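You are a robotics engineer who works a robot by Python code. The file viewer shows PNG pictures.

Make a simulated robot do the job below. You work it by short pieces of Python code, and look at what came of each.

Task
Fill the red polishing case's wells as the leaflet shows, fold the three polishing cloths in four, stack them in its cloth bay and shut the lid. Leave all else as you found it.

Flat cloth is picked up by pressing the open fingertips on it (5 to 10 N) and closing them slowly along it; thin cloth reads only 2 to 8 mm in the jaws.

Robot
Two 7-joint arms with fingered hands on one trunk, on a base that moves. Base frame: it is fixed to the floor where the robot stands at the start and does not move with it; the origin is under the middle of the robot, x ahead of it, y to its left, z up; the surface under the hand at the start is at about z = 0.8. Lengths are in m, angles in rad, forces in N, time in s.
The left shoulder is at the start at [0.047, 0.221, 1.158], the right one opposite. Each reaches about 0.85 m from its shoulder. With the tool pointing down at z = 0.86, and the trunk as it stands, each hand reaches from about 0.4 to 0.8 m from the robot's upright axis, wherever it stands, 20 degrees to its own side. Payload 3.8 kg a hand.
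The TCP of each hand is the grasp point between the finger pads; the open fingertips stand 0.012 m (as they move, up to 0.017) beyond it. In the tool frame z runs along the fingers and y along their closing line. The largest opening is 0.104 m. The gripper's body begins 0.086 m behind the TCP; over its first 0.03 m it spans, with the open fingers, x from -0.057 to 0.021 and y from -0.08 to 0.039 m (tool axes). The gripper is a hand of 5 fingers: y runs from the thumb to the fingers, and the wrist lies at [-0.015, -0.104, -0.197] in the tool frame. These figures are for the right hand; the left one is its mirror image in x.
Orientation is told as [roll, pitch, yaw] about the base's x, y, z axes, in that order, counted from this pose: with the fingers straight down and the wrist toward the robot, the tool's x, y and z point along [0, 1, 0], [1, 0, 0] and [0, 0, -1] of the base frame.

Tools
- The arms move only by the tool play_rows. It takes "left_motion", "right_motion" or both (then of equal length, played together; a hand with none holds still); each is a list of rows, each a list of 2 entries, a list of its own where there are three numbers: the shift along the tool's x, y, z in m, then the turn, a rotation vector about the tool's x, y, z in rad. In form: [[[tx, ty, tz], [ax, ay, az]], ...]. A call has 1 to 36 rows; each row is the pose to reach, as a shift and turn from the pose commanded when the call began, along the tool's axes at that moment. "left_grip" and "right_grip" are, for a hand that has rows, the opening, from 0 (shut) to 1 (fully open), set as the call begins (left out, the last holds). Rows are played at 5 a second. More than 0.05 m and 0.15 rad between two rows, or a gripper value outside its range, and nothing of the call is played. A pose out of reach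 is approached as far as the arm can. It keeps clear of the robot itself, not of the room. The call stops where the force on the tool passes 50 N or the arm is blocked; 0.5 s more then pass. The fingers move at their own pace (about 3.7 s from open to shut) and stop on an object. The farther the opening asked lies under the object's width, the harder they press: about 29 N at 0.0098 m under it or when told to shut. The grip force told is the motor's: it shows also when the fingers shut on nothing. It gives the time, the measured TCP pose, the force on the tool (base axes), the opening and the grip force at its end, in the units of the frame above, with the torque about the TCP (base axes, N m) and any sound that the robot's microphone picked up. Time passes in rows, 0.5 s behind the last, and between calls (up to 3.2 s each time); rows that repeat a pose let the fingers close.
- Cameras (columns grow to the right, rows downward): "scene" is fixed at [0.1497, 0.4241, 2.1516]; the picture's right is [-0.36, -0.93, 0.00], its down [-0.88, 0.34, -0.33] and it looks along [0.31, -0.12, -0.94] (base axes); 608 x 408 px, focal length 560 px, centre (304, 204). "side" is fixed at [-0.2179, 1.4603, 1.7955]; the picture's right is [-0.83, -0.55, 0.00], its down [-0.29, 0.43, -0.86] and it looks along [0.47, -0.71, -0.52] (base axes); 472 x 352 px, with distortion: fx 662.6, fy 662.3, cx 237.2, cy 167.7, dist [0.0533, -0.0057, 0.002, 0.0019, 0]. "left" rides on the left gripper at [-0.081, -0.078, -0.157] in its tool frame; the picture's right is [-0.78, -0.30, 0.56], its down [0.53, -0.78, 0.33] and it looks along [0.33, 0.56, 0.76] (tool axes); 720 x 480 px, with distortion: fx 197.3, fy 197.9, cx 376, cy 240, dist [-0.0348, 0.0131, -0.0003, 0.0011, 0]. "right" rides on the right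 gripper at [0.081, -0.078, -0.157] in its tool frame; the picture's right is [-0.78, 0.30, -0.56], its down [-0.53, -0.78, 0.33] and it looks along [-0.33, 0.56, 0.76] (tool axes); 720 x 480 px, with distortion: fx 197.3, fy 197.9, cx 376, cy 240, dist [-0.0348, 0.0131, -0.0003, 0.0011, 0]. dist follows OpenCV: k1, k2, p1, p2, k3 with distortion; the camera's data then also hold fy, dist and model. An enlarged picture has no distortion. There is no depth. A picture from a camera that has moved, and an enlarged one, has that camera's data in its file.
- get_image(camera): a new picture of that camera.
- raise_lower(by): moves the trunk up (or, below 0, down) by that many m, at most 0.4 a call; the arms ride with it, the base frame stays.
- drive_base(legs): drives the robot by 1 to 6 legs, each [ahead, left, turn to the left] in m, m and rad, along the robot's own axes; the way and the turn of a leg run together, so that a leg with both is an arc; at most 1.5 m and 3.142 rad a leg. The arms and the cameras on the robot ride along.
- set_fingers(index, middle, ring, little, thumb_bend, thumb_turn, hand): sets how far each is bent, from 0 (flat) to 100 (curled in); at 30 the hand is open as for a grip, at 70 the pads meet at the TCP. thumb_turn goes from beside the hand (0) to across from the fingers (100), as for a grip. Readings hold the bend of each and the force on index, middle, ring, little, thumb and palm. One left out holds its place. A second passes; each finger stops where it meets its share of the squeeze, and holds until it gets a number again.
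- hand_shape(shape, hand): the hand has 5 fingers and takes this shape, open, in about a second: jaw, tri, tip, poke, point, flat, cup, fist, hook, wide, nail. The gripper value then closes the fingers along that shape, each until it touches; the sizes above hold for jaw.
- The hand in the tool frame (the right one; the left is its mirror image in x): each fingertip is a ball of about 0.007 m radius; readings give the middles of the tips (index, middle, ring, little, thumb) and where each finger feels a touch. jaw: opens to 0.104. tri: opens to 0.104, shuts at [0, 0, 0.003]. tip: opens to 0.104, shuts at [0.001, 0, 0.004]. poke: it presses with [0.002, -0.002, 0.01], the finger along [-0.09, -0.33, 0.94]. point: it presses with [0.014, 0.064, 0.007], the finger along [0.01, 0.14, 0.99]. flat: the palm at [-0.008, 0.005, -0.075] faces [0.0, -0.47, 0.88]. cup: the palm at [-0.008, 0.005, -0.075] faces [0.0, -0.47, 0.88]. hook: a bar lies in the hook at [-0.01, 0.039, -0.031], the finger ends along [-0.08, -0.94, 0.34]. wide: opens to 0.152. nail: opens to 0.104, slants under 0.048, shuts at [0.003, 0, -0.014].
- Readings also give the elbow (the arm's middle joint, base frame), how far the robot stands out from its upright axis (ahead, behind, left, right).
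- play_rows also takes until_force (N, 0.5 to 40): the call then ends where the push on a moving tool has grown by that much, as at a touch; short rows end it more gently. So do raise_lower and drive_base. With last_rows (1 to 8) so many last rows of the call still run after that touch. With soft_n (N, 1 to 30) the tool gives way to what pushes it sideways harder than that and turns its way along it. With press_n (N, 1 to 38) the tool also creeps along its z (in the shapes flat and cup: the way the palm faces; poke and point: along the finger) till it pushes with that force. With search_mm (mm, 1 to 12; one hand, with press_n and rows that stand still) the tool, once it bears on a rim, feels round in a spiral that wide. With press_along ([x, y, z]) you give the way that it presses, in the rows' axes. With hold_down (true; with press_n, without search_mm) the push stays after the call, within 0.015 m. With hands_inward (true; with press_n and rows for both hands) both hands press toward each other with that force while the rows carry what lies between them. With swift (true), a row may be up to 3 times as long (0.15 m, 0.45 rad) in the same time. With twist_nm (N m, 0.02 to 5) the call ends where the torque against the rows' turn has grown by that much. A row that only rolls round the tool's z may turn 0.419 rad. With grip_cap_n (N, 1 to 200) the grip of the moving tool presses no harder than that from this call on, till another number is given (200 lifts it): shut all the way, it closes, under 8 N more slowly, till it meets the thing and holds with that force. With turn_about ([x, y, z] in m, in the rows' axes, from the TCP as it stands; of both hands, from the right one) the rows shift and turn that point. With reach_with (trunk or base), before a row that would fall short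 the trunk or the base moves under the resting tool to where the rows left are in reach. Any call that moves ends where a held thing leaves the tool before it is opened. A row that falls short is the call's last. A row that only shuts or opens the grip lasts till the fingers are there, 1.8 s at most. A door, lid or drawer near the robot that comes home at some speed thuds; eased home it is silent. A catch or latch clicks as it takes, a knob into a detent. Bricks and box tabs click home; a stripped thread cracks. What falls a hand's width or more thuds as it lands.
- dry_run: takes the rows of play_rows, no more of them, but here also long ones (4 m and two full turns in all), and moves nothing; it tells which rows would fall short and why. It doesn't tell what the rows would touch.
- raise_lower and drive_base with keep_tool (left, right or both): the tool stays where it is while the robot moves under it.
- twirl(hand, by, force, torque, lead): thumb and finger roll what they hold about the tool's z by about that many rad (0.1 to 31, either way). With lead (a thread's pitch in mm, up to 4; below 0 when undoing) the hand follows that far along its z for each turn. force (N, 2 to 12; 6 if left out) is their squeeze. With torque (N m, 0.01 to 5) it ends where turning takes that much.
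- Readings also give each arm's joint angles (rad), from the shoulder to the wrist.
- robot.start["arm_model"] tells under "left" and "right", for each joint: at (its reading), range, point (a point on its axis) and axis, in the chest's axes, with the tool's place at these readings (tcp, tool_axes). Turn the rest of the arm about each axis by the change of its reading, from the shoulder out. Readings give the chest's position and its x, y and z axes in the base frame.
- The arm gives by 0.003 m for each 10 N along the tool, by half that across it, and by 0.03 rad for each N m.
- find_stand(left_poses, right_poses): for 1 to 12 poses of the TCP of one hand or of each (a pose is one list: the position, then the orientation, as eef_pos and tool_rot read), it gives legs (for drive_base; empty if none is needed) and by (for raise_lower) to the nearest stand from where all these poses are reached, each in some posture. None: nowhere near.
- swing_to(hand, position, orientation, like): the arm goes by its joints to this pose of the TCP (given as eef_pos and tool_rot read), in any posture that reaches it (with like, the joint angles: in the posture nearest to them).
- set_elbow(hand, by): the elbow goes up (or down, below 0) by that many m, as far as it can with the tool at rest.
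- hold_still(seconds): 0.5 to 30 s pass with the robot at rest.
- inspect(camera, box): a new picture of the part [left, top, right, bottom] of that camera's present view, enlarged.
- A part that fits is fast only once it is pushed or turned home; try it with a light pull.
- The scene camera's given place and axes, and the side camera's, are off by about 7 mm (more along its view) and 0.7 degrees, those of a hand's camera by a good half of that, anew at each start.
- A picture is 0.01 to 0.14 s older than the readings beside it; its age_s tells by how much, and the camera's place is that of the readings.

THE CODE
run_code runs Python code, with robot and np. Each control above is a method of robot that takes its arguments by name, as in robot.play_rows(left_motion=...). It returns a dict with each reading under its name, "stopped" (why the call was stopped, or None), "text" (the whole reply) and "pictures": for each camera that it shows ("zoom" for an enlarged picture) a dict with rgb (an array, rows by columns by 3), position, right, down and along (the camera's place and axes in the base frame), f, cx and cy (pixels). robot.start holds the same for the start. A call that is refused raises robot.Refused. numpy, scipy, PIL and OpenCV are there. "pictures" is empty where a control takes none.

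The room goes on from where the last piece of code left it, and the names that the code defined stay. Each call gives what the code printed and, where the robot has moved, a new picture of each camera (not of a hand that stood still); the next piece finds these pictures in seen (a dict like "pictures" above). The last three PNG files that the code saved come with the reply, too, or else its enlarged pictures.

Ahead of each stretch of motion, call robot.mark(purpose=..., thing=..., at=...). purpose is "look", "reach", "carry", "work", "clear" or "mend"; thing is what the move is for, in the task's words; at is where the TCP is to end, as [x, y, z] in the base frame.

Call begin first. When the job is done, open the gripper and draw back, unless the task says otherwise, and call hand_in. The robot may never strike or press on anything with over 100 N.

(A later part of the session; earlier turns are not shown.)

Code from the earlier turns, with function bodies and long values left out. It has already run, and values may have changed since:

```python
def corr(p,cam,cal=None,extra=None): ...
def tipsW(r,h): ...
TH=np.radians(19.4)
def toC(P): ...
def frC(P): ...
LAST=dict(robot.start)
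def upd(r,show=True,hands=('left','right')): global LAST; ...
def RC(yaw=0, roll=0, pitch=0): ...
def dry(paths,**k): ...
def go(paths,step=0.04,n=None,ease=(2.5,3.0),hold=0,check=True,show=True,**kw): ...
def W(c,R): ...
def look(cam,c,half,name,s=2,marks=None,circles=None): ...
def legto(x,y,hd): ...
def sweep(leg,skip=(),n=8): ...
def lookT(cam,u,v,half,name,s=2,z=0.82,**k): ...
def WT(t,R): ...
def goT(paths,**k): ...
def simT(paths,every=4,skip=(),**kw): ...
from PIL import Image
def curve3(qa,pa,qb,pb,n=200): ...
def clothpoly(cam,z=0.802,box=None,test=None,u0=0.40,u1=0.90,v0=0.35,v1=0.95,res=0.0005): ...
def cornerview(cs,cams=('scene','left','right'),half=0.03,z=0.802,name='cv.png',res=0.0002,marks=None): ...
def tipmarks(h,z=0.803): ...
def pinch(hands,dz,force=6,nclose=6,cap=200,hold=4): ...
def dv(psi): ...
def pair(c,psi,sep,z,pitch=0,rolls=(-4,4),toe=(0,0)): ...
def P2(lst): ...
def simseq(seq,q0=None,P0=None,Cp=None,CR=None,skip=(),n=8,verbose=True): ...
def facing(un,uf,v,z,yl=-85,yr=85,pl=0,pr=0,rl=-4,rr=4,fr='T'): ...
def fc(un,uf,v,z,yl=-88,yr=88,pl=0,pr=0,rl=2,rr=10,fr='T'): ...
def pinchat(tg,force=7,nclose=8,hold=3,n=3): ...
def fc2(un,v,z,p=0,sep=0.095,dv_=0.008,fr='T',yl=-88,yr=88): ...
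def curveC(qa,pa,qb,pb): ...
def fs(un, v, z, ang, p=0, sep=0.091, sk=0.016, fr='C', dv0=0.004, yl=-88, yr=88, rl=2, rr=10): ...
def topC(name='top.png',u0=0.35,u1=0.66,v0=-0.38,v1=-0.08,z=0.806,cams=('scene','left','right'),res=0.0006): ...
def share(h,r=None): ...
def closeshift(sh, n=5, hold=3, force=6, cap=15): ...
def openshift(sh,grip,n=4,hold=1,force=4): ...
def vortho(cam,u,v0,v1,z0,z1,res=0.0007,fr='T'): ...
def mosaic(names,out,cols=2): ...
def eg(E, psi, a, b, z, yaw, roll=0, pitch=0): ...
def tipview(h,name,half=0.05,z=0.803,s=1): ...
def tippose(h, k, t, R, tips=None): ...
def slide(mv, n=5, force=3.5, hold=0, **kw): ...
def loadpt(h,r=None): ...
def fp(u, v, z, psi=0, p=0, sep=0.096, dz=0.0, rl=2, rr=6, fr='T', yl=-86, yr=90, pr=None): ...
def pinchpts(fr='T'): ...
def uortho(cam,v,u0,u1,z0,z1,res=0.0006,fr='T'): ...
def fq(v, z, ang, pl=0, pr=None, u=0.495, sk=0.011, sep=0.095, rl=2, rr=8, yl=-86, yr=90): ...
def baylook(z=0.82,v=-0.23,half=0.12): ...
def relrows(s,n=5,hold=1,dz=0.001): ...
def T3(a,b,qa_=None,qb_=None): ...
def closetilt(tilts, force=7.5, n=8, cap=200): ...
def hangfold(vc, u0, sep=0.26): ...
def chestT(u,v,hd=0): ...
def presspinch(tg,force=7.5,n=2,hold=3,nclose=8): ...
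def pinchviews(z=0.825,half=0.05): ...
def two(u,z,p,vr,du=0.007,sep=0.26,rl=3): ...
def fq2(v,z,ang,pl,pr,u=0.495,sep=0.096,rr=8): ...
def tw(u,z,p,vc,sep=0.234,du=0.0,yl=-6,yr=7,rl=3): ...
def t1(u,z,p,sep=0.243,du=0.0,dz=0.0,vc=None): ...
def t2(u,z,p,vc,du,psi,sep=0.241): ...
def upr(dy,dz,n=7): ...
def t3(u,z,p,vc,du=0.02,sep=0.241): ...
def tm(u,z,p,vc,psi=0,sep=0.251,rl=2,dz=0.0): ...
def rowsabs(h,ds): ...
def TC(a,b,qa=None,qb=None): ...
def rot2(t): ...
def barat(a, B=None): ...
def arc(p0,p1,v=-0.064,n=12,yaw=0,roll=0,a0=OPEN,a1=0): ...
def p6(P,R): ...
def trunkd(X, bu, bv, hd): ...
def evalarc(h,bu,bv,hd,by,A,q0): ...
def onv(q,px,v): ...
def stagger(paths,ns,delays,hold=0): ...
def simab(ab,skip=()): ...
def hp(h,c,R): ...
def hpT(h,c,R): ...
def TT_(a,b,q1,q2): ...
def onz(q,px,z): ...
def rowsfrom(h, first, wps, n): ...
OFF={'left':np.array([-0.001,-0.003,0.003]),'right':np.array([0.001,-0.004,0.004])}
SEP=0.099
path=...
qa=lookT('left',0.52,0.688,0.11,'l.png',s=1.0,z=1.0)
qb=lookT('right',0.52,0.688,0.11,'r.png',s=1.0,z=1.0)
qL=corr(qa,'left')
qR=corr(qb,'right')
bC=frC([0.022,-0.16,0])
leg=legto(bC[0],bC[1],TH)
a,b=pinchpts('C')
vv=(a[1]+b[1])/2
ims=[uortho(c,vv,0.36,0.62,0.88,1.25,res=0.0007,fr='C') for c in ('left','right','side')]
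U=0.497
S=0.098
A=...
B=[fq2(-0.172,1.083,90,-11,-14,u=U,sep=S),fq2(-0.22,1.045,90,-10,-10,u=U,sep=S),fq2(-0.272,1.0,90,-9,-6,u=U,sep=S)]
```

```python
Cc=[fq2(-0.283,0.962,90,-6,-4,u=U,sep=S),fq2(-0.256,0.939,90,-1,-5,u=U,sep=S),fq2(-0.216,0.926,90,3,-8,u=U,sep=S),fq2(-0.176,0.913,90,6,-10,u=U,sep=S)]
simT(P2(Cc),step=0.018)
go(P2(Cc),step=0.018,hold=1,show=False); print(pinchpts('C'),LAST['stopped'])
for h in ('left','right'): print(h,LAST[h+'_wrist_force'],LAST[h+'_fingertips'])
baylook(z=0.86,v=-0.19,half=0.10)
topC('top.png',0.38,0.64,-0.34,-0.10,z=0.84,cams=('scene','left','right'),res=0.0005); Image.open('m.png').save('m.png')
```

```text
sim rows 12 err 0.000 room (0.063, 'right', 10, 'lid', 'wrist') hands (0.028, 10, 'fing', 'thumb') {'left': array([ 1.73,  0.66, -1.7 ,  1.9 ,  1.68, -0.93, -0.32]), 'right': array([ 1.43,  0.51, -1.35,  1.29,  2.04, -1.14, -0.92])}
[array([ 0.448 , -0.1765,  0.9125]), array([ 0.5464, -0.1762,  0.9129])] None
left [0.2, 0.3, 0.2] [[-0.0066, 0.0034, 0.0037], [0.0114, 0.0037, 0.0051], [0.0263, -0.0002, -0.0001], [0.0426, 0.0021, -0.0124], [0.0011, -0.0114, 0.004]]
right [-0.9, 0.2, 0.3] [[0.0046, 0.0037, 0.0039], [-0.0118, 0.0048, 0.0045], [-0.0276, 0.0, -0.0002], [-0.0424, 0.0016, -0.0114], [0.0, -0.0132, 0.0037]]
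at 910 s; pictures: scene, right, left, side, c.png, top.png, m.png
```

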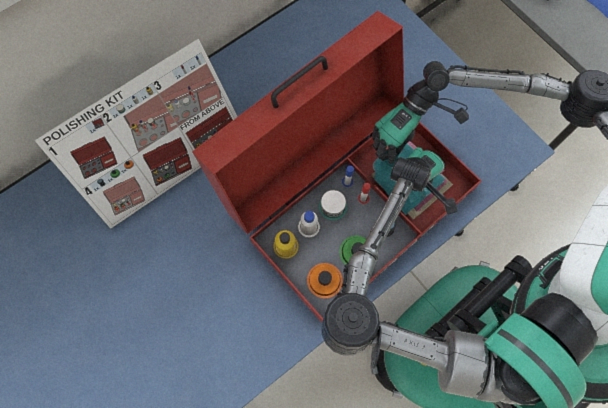

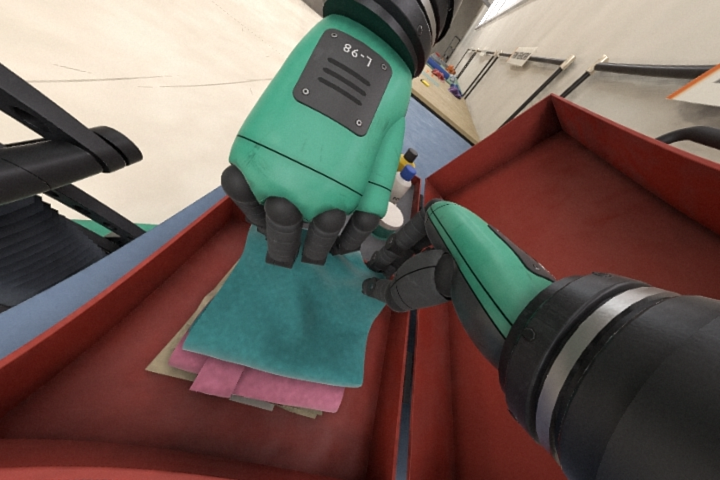

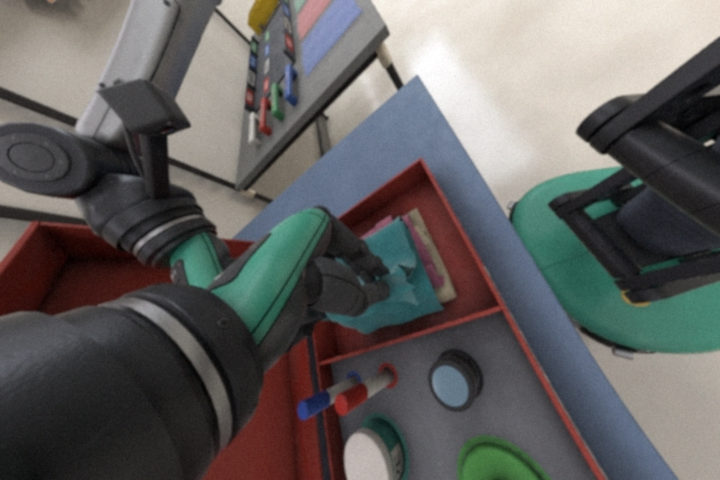

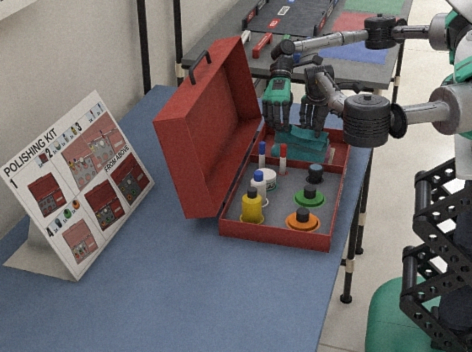

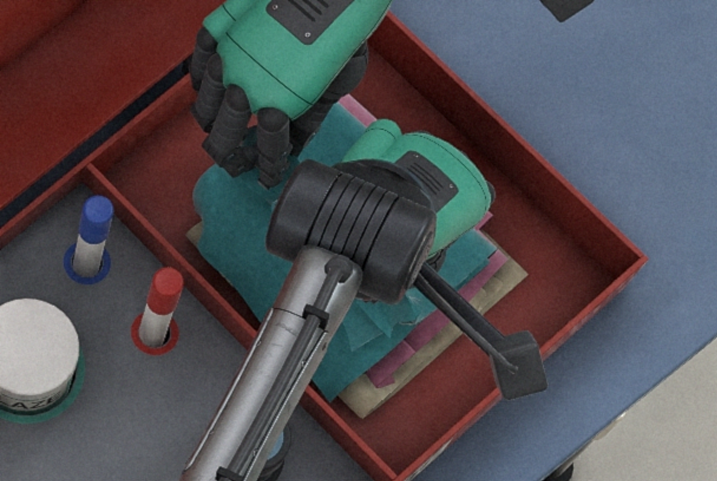

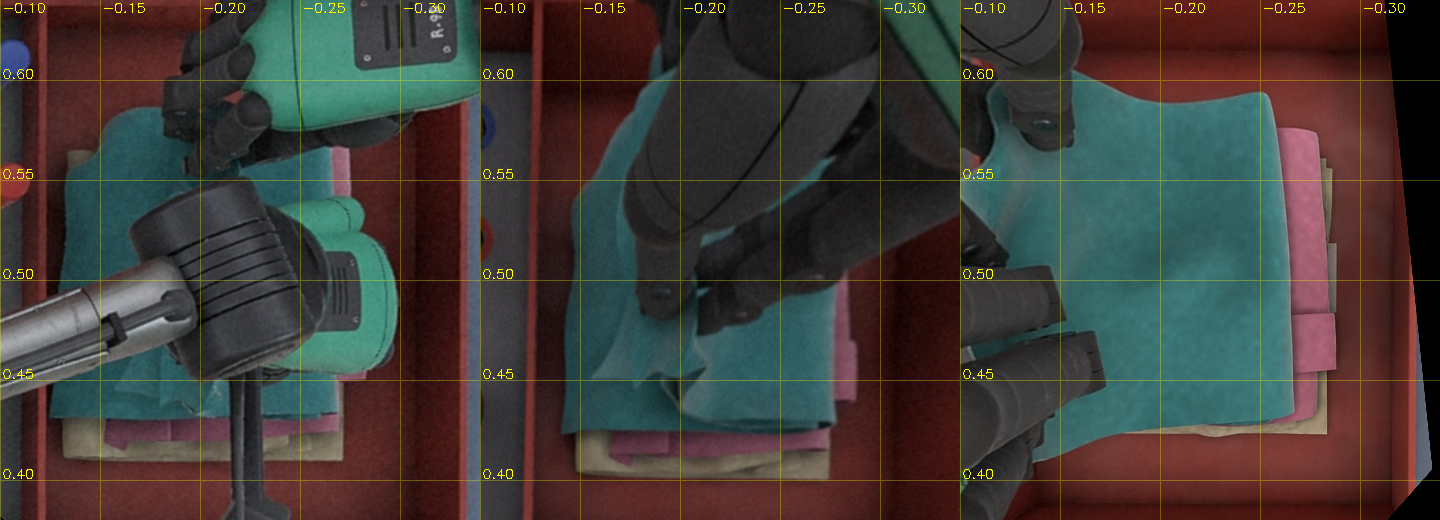

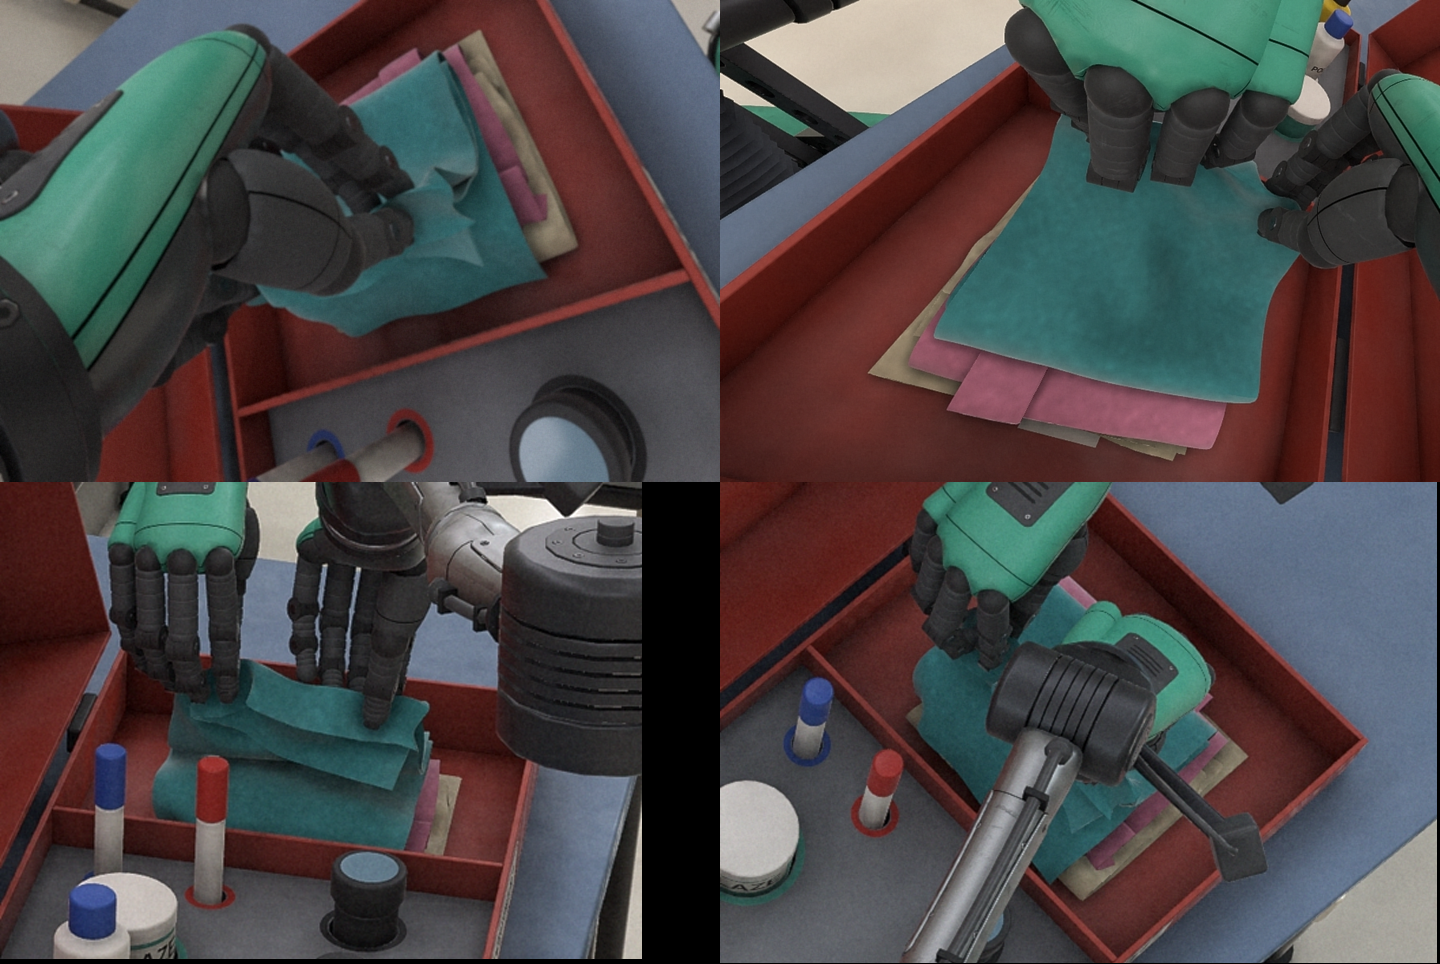

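```python
import inspect as _ins, time
print(U,S,OFF)
print(pinchpts('C'))
```

```text
0.497 0.098 {'left': array([-0.001, -0.003,  0.003]), 'right': array([ 0.001, -0.004,  0.004])}
[array([ 0.448 , -0.1765,  0.9125]), array([ 0.5464, -0.1762,  0.9129])]
at 910 s; pictures: none, as the robot has not moved
```

```python
baylook(z=0.86,v=-0.20,half=0.12)
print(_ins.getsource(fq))
for h in ('left','right'):
    print(h, np.round(toC(np.array(tipsW(h))),3) if 'tipsW' in globals() else None)
print(LAST['left_gripper_width'],LAST['right_gripper_width'],LAST['left_wrist_force'],LAST['right_wrist_force'])
```

```text
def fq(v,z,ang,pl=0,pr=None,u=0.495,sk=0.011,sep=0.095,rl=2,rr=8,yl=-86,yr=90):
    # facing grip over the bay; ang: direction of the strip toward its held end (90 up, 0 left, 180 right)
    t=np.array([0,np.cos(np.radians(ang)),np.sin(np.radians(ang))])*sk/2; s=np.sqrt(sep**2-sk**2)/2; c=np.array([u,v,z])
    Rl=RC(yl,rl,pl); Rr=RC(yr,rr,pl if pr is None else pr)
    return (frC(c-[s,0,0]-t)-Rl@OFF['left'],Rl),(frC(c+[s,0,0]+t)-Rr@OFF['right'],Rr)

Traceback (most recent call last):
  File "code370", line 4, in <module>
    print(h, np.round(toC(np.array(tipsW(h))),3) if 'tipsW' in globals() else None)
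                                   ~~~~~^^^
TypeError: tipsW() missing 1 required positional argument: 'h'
at 910 s; pictures: s.png, c.png, m.png
```

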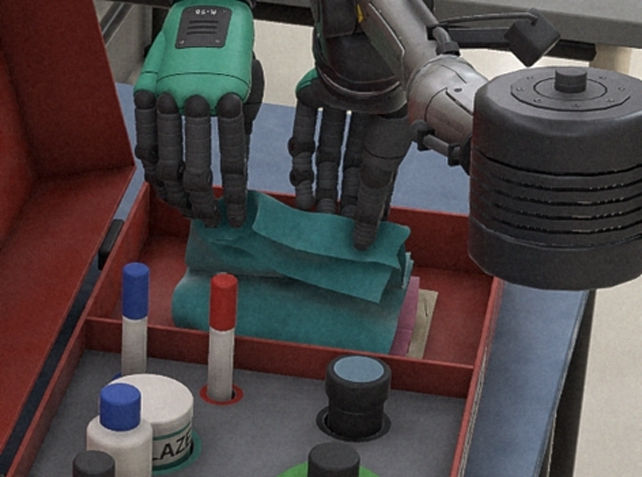

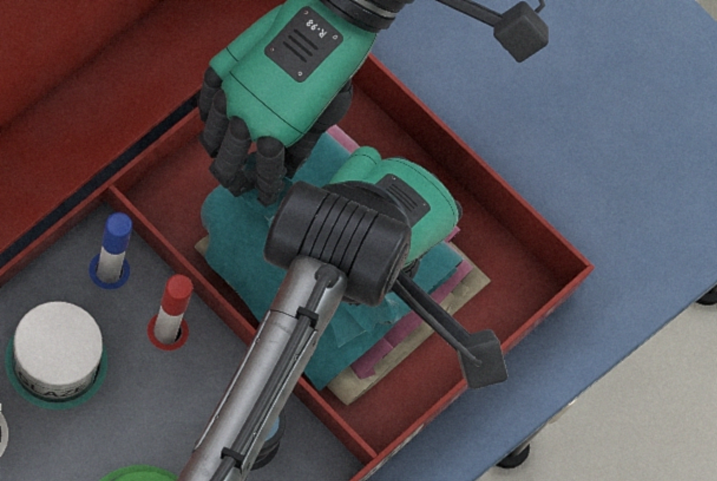

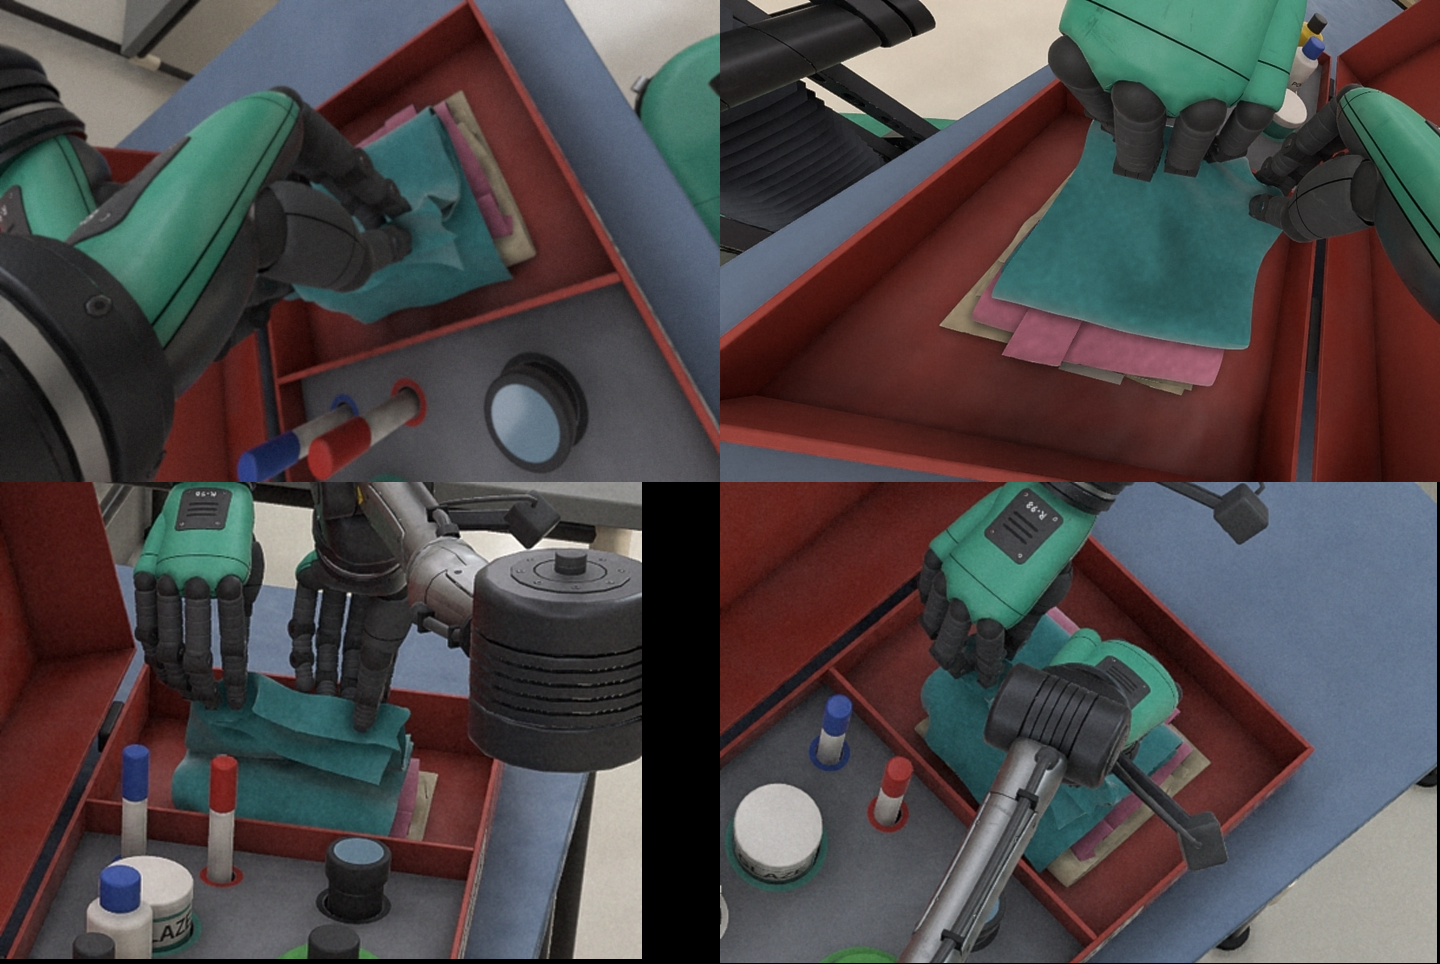

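```python
path=[fq2(-0.168,0.892,90,7,-10,u=0.496,sep=S), fq2(-0.173,0.870,90,7,-10,u=0.495,sep=S)]
robot.mark(purpose='work',thing='teal polishing cloth: lay the second fold down',at=[float(x) for x in path[-1][0][0]])
r=go(P2(path),step=0.012,hold=1)
print(pinchpts('C'))
baylook(z=0.85,v=-0.20,half=0.12)
```

```text
t=912.2 stopped=None
 left C[ 0.4469 -0.1769  0.873 ] rot[  2.3   6.8 -85.8] F[0.1, 0.4, 0.3] w=0.0000 ff=8.0 elbC[0.32  0.2   1.147] q[ 1.68  0.65 -1.76  1.89  1.61 -0.86 -0.31]
 right C[ 0.5459 -0.1695  0.8744] rot[  8.2 -10.   88.8] F[-0.9, 0.4, 0.4] w=0.0000 ff=8.2 elbC[ 0.324 -0.505  1.073] q[ 1.36  0.48 -1.37  1.25  2.03 -1.1  -0.98]
  * left joints allow a turn about the tool's z of: [1.745, -2.967]
  * right joints allow a turn about the tool's z of: [1.92, -0.873]
  * stops so far: 2, the hardest at 89 N
[array([ 0.4458, -0.1736,  0.8703]), array([ 0.5443, -0.1727,  0.8699])]
at 912 s; pictures: scene, right, left, side, s.png, c.png, m.png
```

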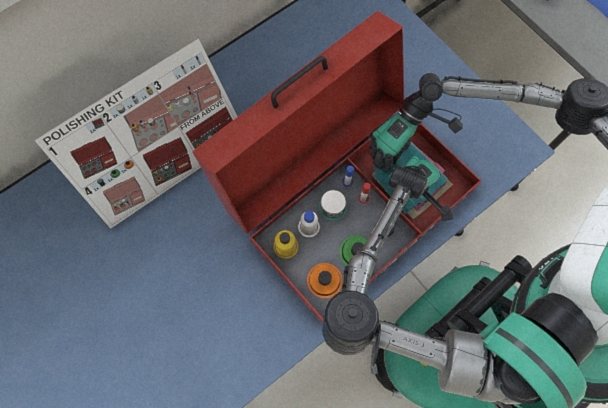

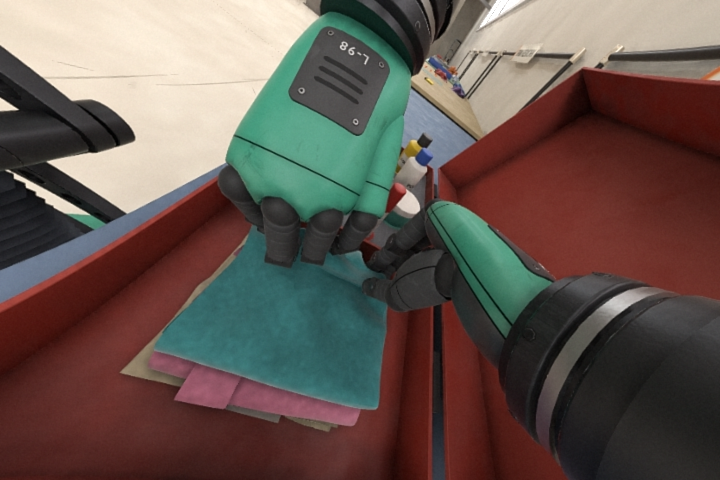

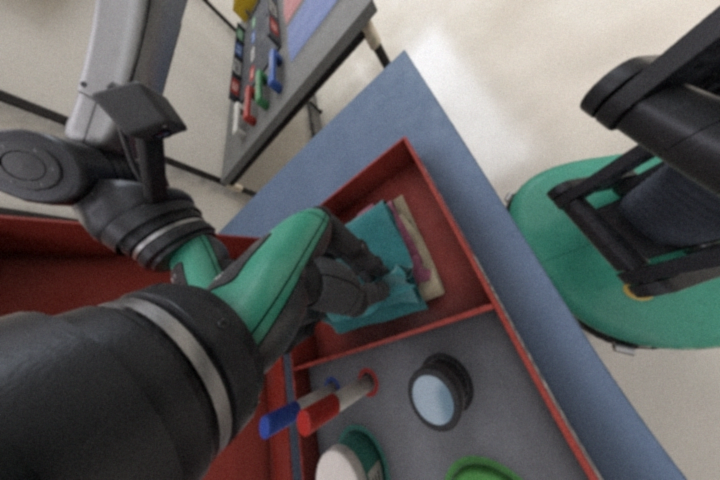

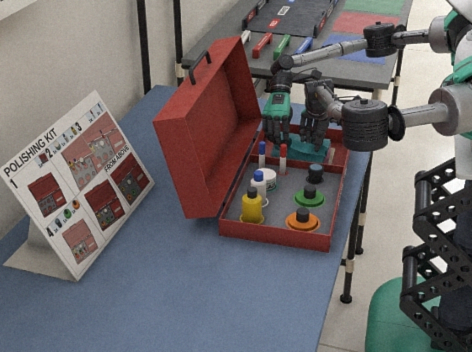

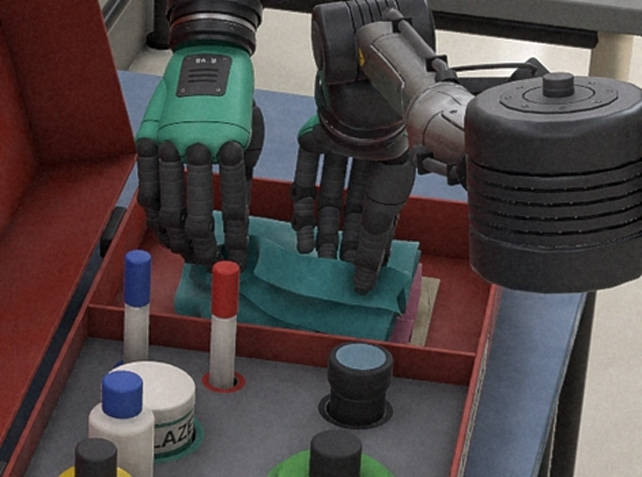

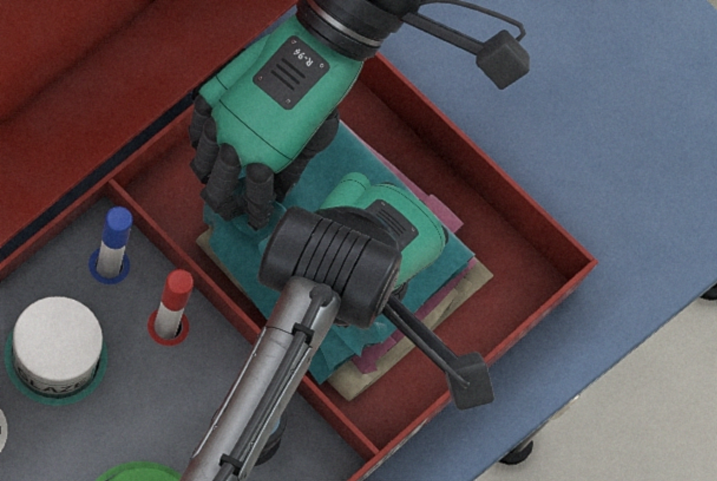

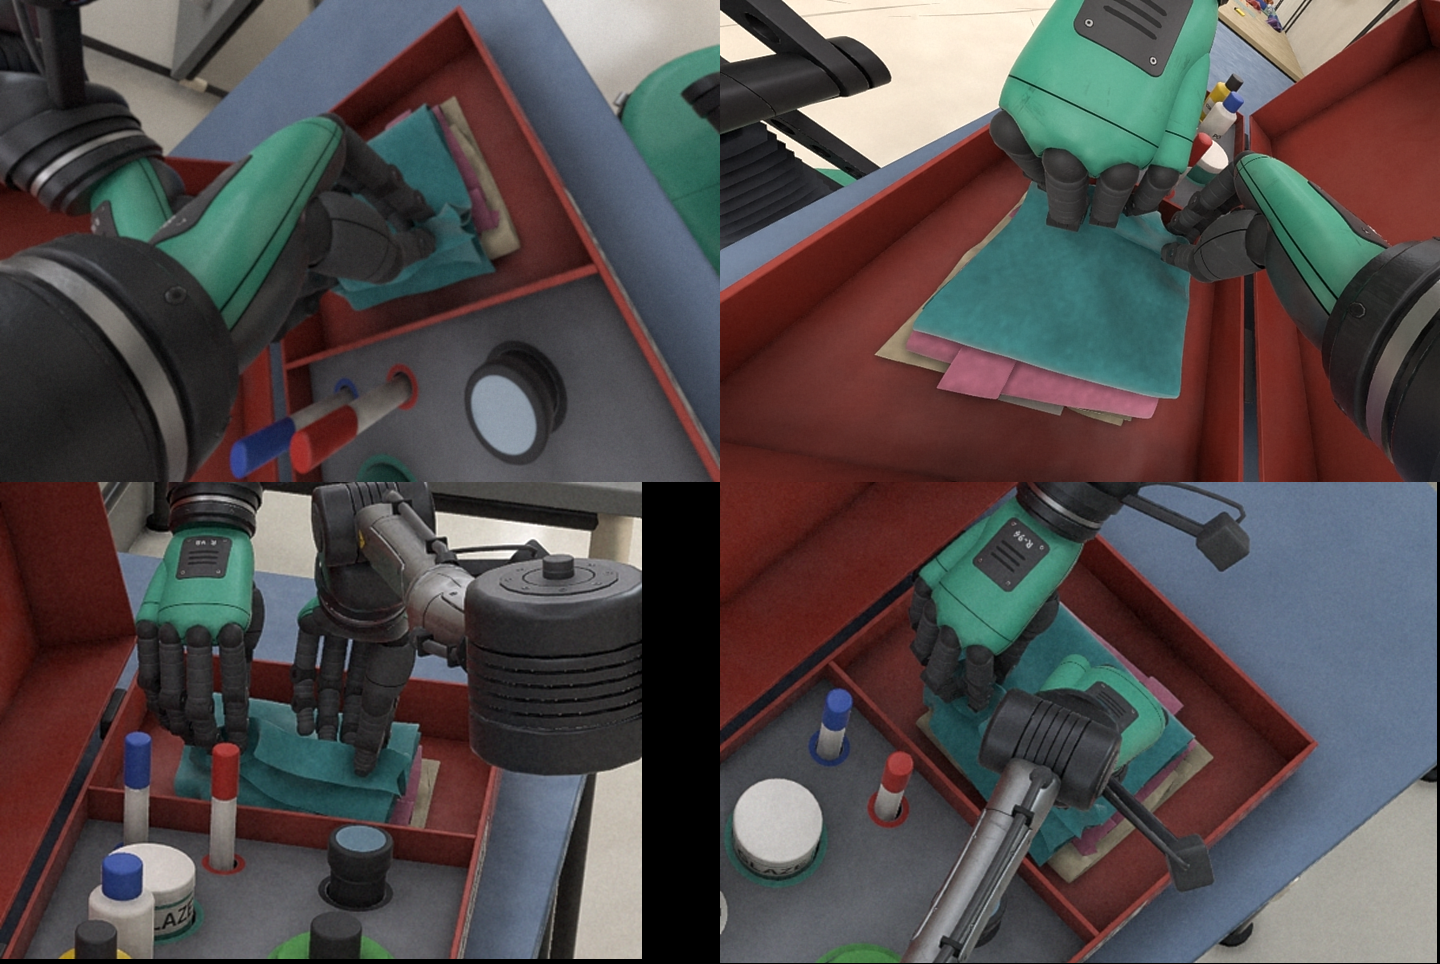

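```python
look('left',frC([0.46,-0.16,0.85]),0.06,'l.png',1.3); look('side',frC([0.5,-0.16,0.855]),0.10,'s.png',1.5)
topC('top.png',u0=0.38,u1=0.62,v0=-0.34,v1=-0.10,z=0.845,res=0.0005)
```

```text
at 912 s; pictures: l.png, s.png, top.png
```

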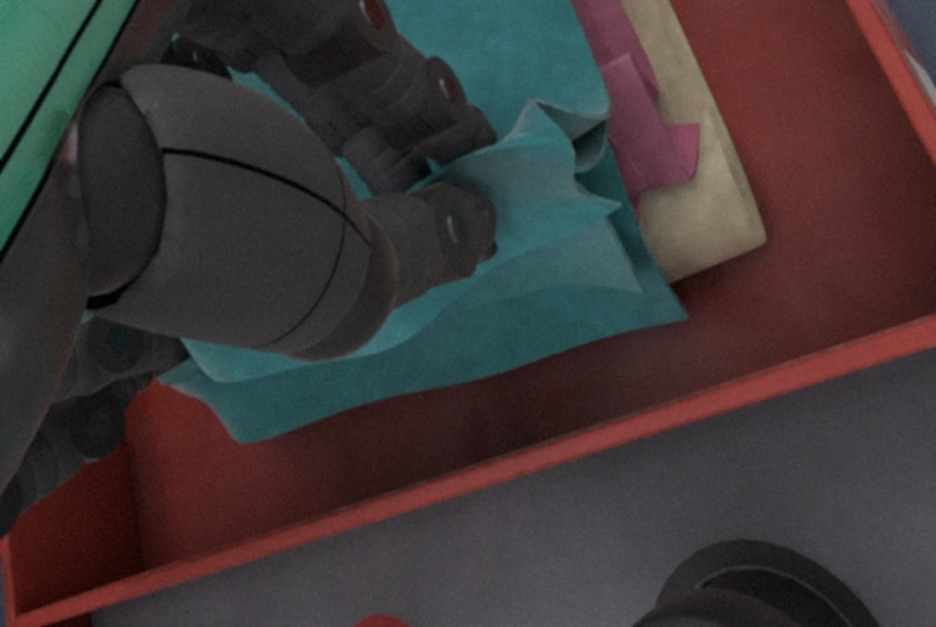

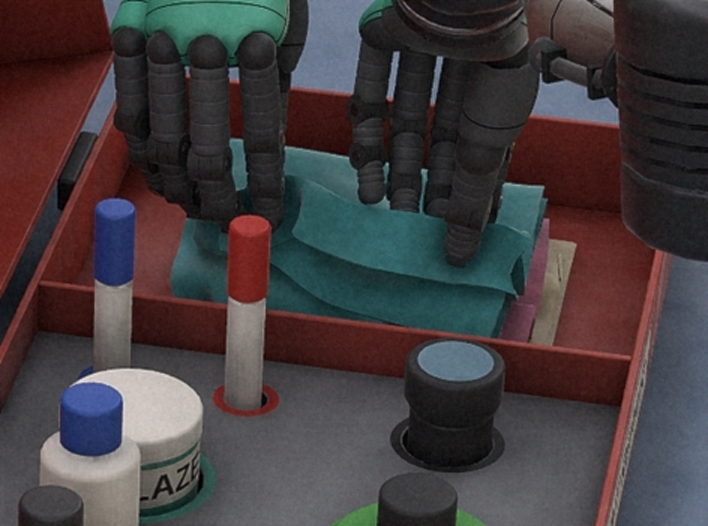

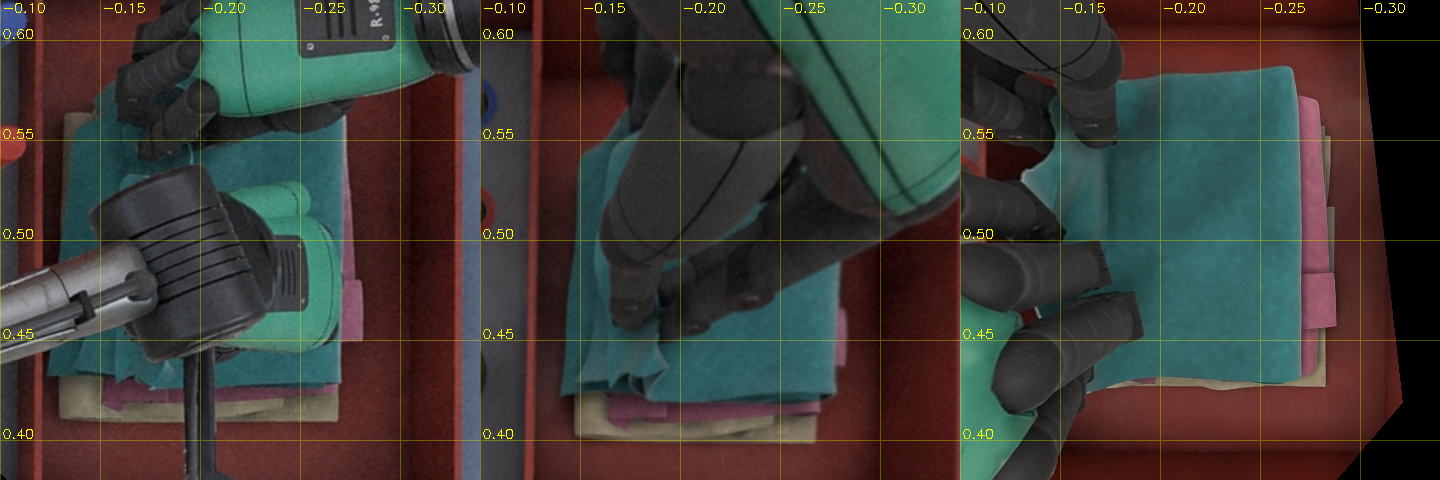

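```python
robot.mark(purpose='clear',thing='teal polishing cloth',at=[float(x) for x in frC([0.447,-0.165,0.92])])
r=upd(robot.play_rows(left_motion=relrows(-0.012,n=6,hold=1,dz=0.002),right_motion=relrows(0.012,n=6,hold=1,dz=0.002),left_grip=0.35,right_grip=0.35))
look('left',frC([0.46,-0.16,0.85]),0.07,'l.png',1.3); look('side',frC([0.5,-0.16,0.855]),0.10,'s.png',1.5); look('right',frC([0.52,-0.19,0.85]),0.09,'r.png',1.3)
```

```text
t=913.8 stopped=None
 left C[ 0.4458 -0.1645  0.8724] rot[  2.3   6.8 -85.8] F[-0.4, 0.3, 0.3] w=0.0374 ff=0.0 elbC[0.313 0.21  1.146] q[ 1.68  0.69 -1.76  1.91  1.61 -0.86 -0.33]
 right C[ 0.5454 -0.1573  0.875 ] rot[  8.2 -10.   88.8] F[-0.5, 0.3, 0.2] w=0.0365 ff=0.0 elbC[ 0.328 -0.498  1.073] q[ 1.36  0.46 -1.37  1.24  2.01 -1.09 -0.97]
  * left joints allow a turn about the tool's z of: [1.745, -2.967]
  * right joints allow a turn about the tool's z of: [1.92, -0.873]
  * stops so far: 2, the hardest at 89 N
at 914 s; pictures: scene, right, left, side, l.png, s.png, r.png
```

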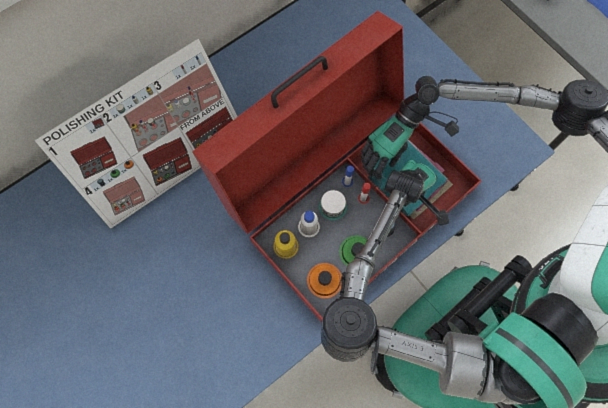

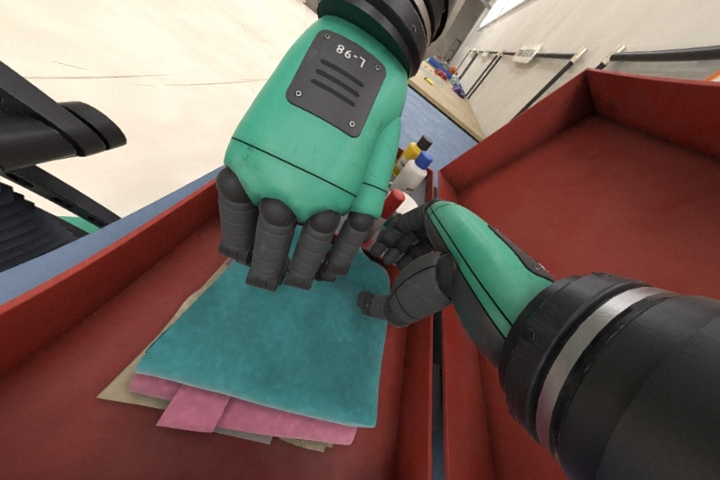

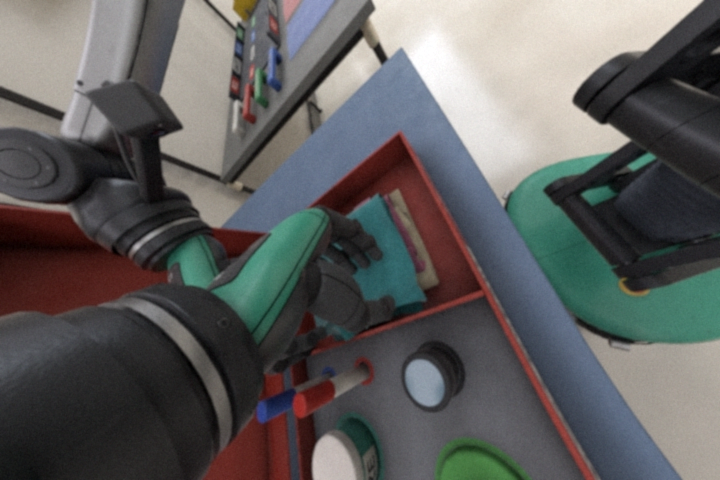

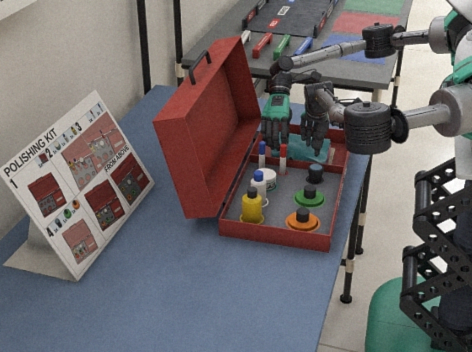

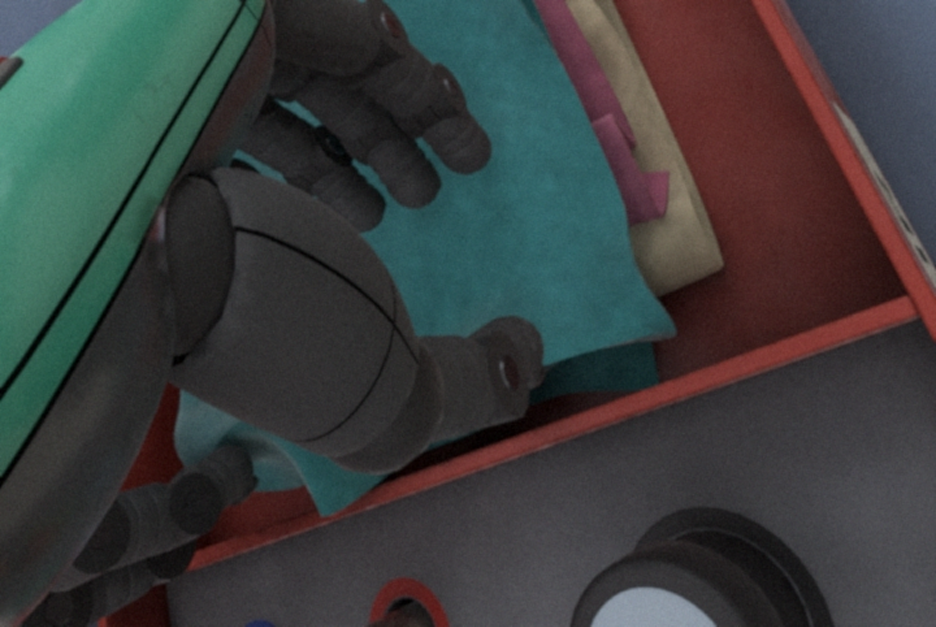

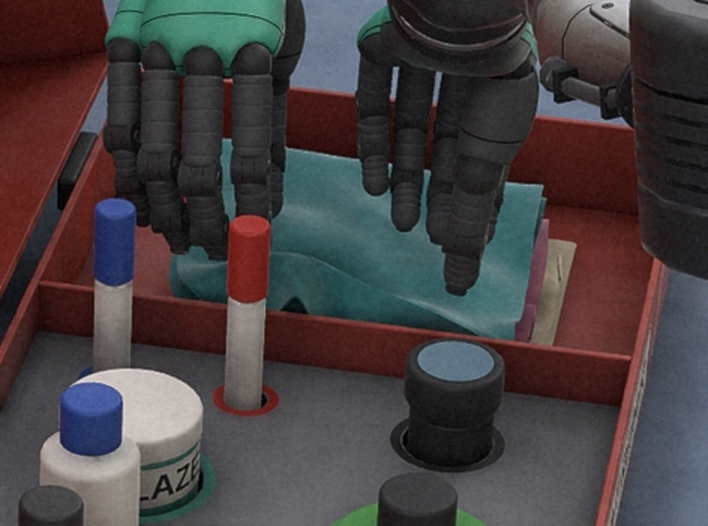

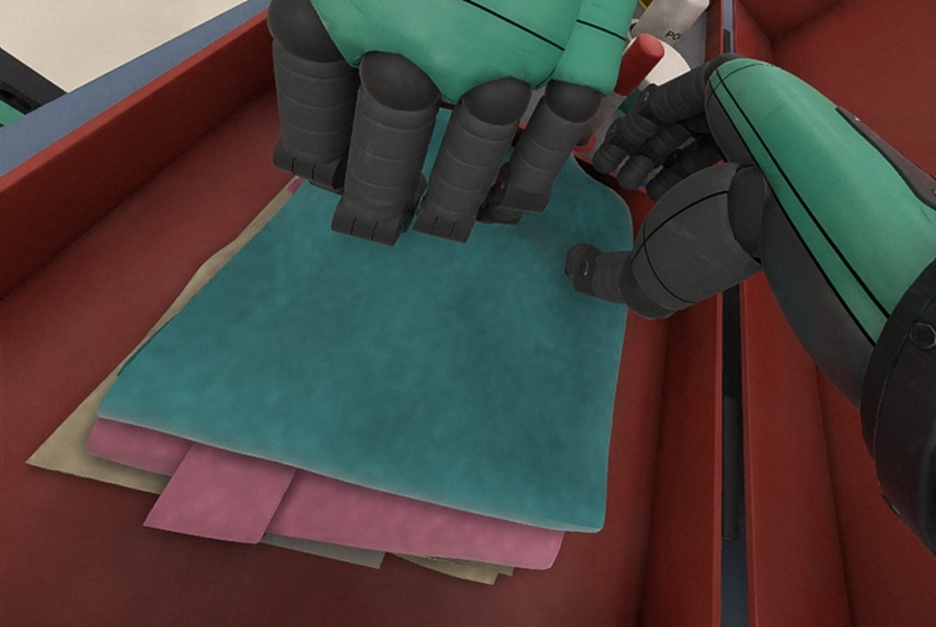

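```python
pl=[W([0.448,-0.160,0.915],RC(-84,2,6)),W([0.45,-0.14,0.955],RC(-75,0,3)),W([0.46,-0.11,0.99],RC(-45,0,0))]
pr=[W([0.543,-0.175,0.92],RC(88,8,-10)),W([0.53,-0.25,0.96],RC(75,6,-6)),W([0.50,-0.335,0.99],RC(40,0,0))]
print(dry({'left':pl,'right':pr},step=0.035))
```

```text
every row is in reach (13 rows)
at 914 s; pictures: scene, side
```

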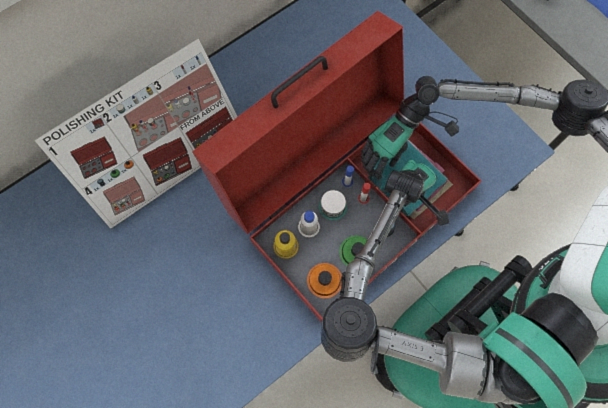

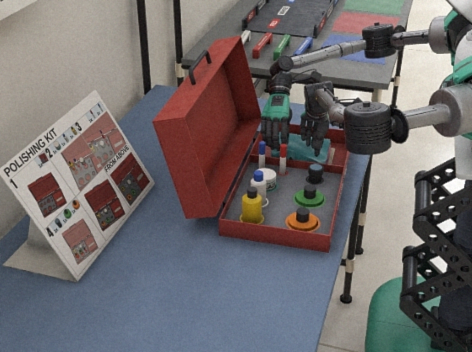

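```python
pl1=[W([0.447,-0.163,0.90],RC(-85.8,2,6.5)),W([0.448,-0.155,0.935],RC(-80,1,5))]
pr1=[W([0.544,-0.165,0.90],RC(89,8,-10)),W([0.538,-0.205,0.94],RC(84,7,-8))]
simT({'left':pl1,'right':pr1},step=0.02)
robot.mark(purpose='clear',thing='stack of cloths',at=[float(x) for x in pl1[-1][0]])
r=go({'left':pl1,'right':pr1},step=0.02)
look('left',frC([0.49,-0.16,0.85]),0.09,'l.png',1.3); look('side',frC([0.5,-0.16,0.855]),0.11,'s.png',1.5); look('right',frC([0.51,-0.19,0.85]),0.09,'r.png',1.3)
```

```text
sim rows 7 err 0.000 room (0.055, 'right', 0, 'lid', 'wrist') hands (0.017, 6, 'fing', 'fing') {'left': array([ 1.77,  0.77, -1.7 ,  1.97,  1.69, -0.93, -0.23]), 'right': array([ 1.46,  0.66, -1.35,  1.48,  1.99, -1.09, -0.76])}
t=916.0 stopped=None
 left C[ 0.4477 -0.1548  0.9352] rot[  0.8   5.2 -79.8] F[-0.4, 0.3, 0.4] w=0.0374 ff=0.1 elbC[0.301 0.227 1.171] q[ 1.78  0.76 -1.7   1.97  1.7  -0.93 -0.23]
 right C[ 0.5383 -0.205   0.9402] rot[ 7.4 -8.1 82.8] F[-0.6, 0.4, 0.2] w=0.0365 ff=0.1 elbC[ 0.31  -0.551  1.106] q[ 1.46  0.66 -1.35  1.47  2.   -1.09 -0.76]
  * left joints allow a turn about the tool's z of: [2.793, -2.967]
  * right joints allow a turn about the tool's z of: [3.84, -1.396]
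  * stops so far: 2, the hardest at 89 N
at 916 s; pictures: scene, right, left, side, l.png, s.png, r.png
```

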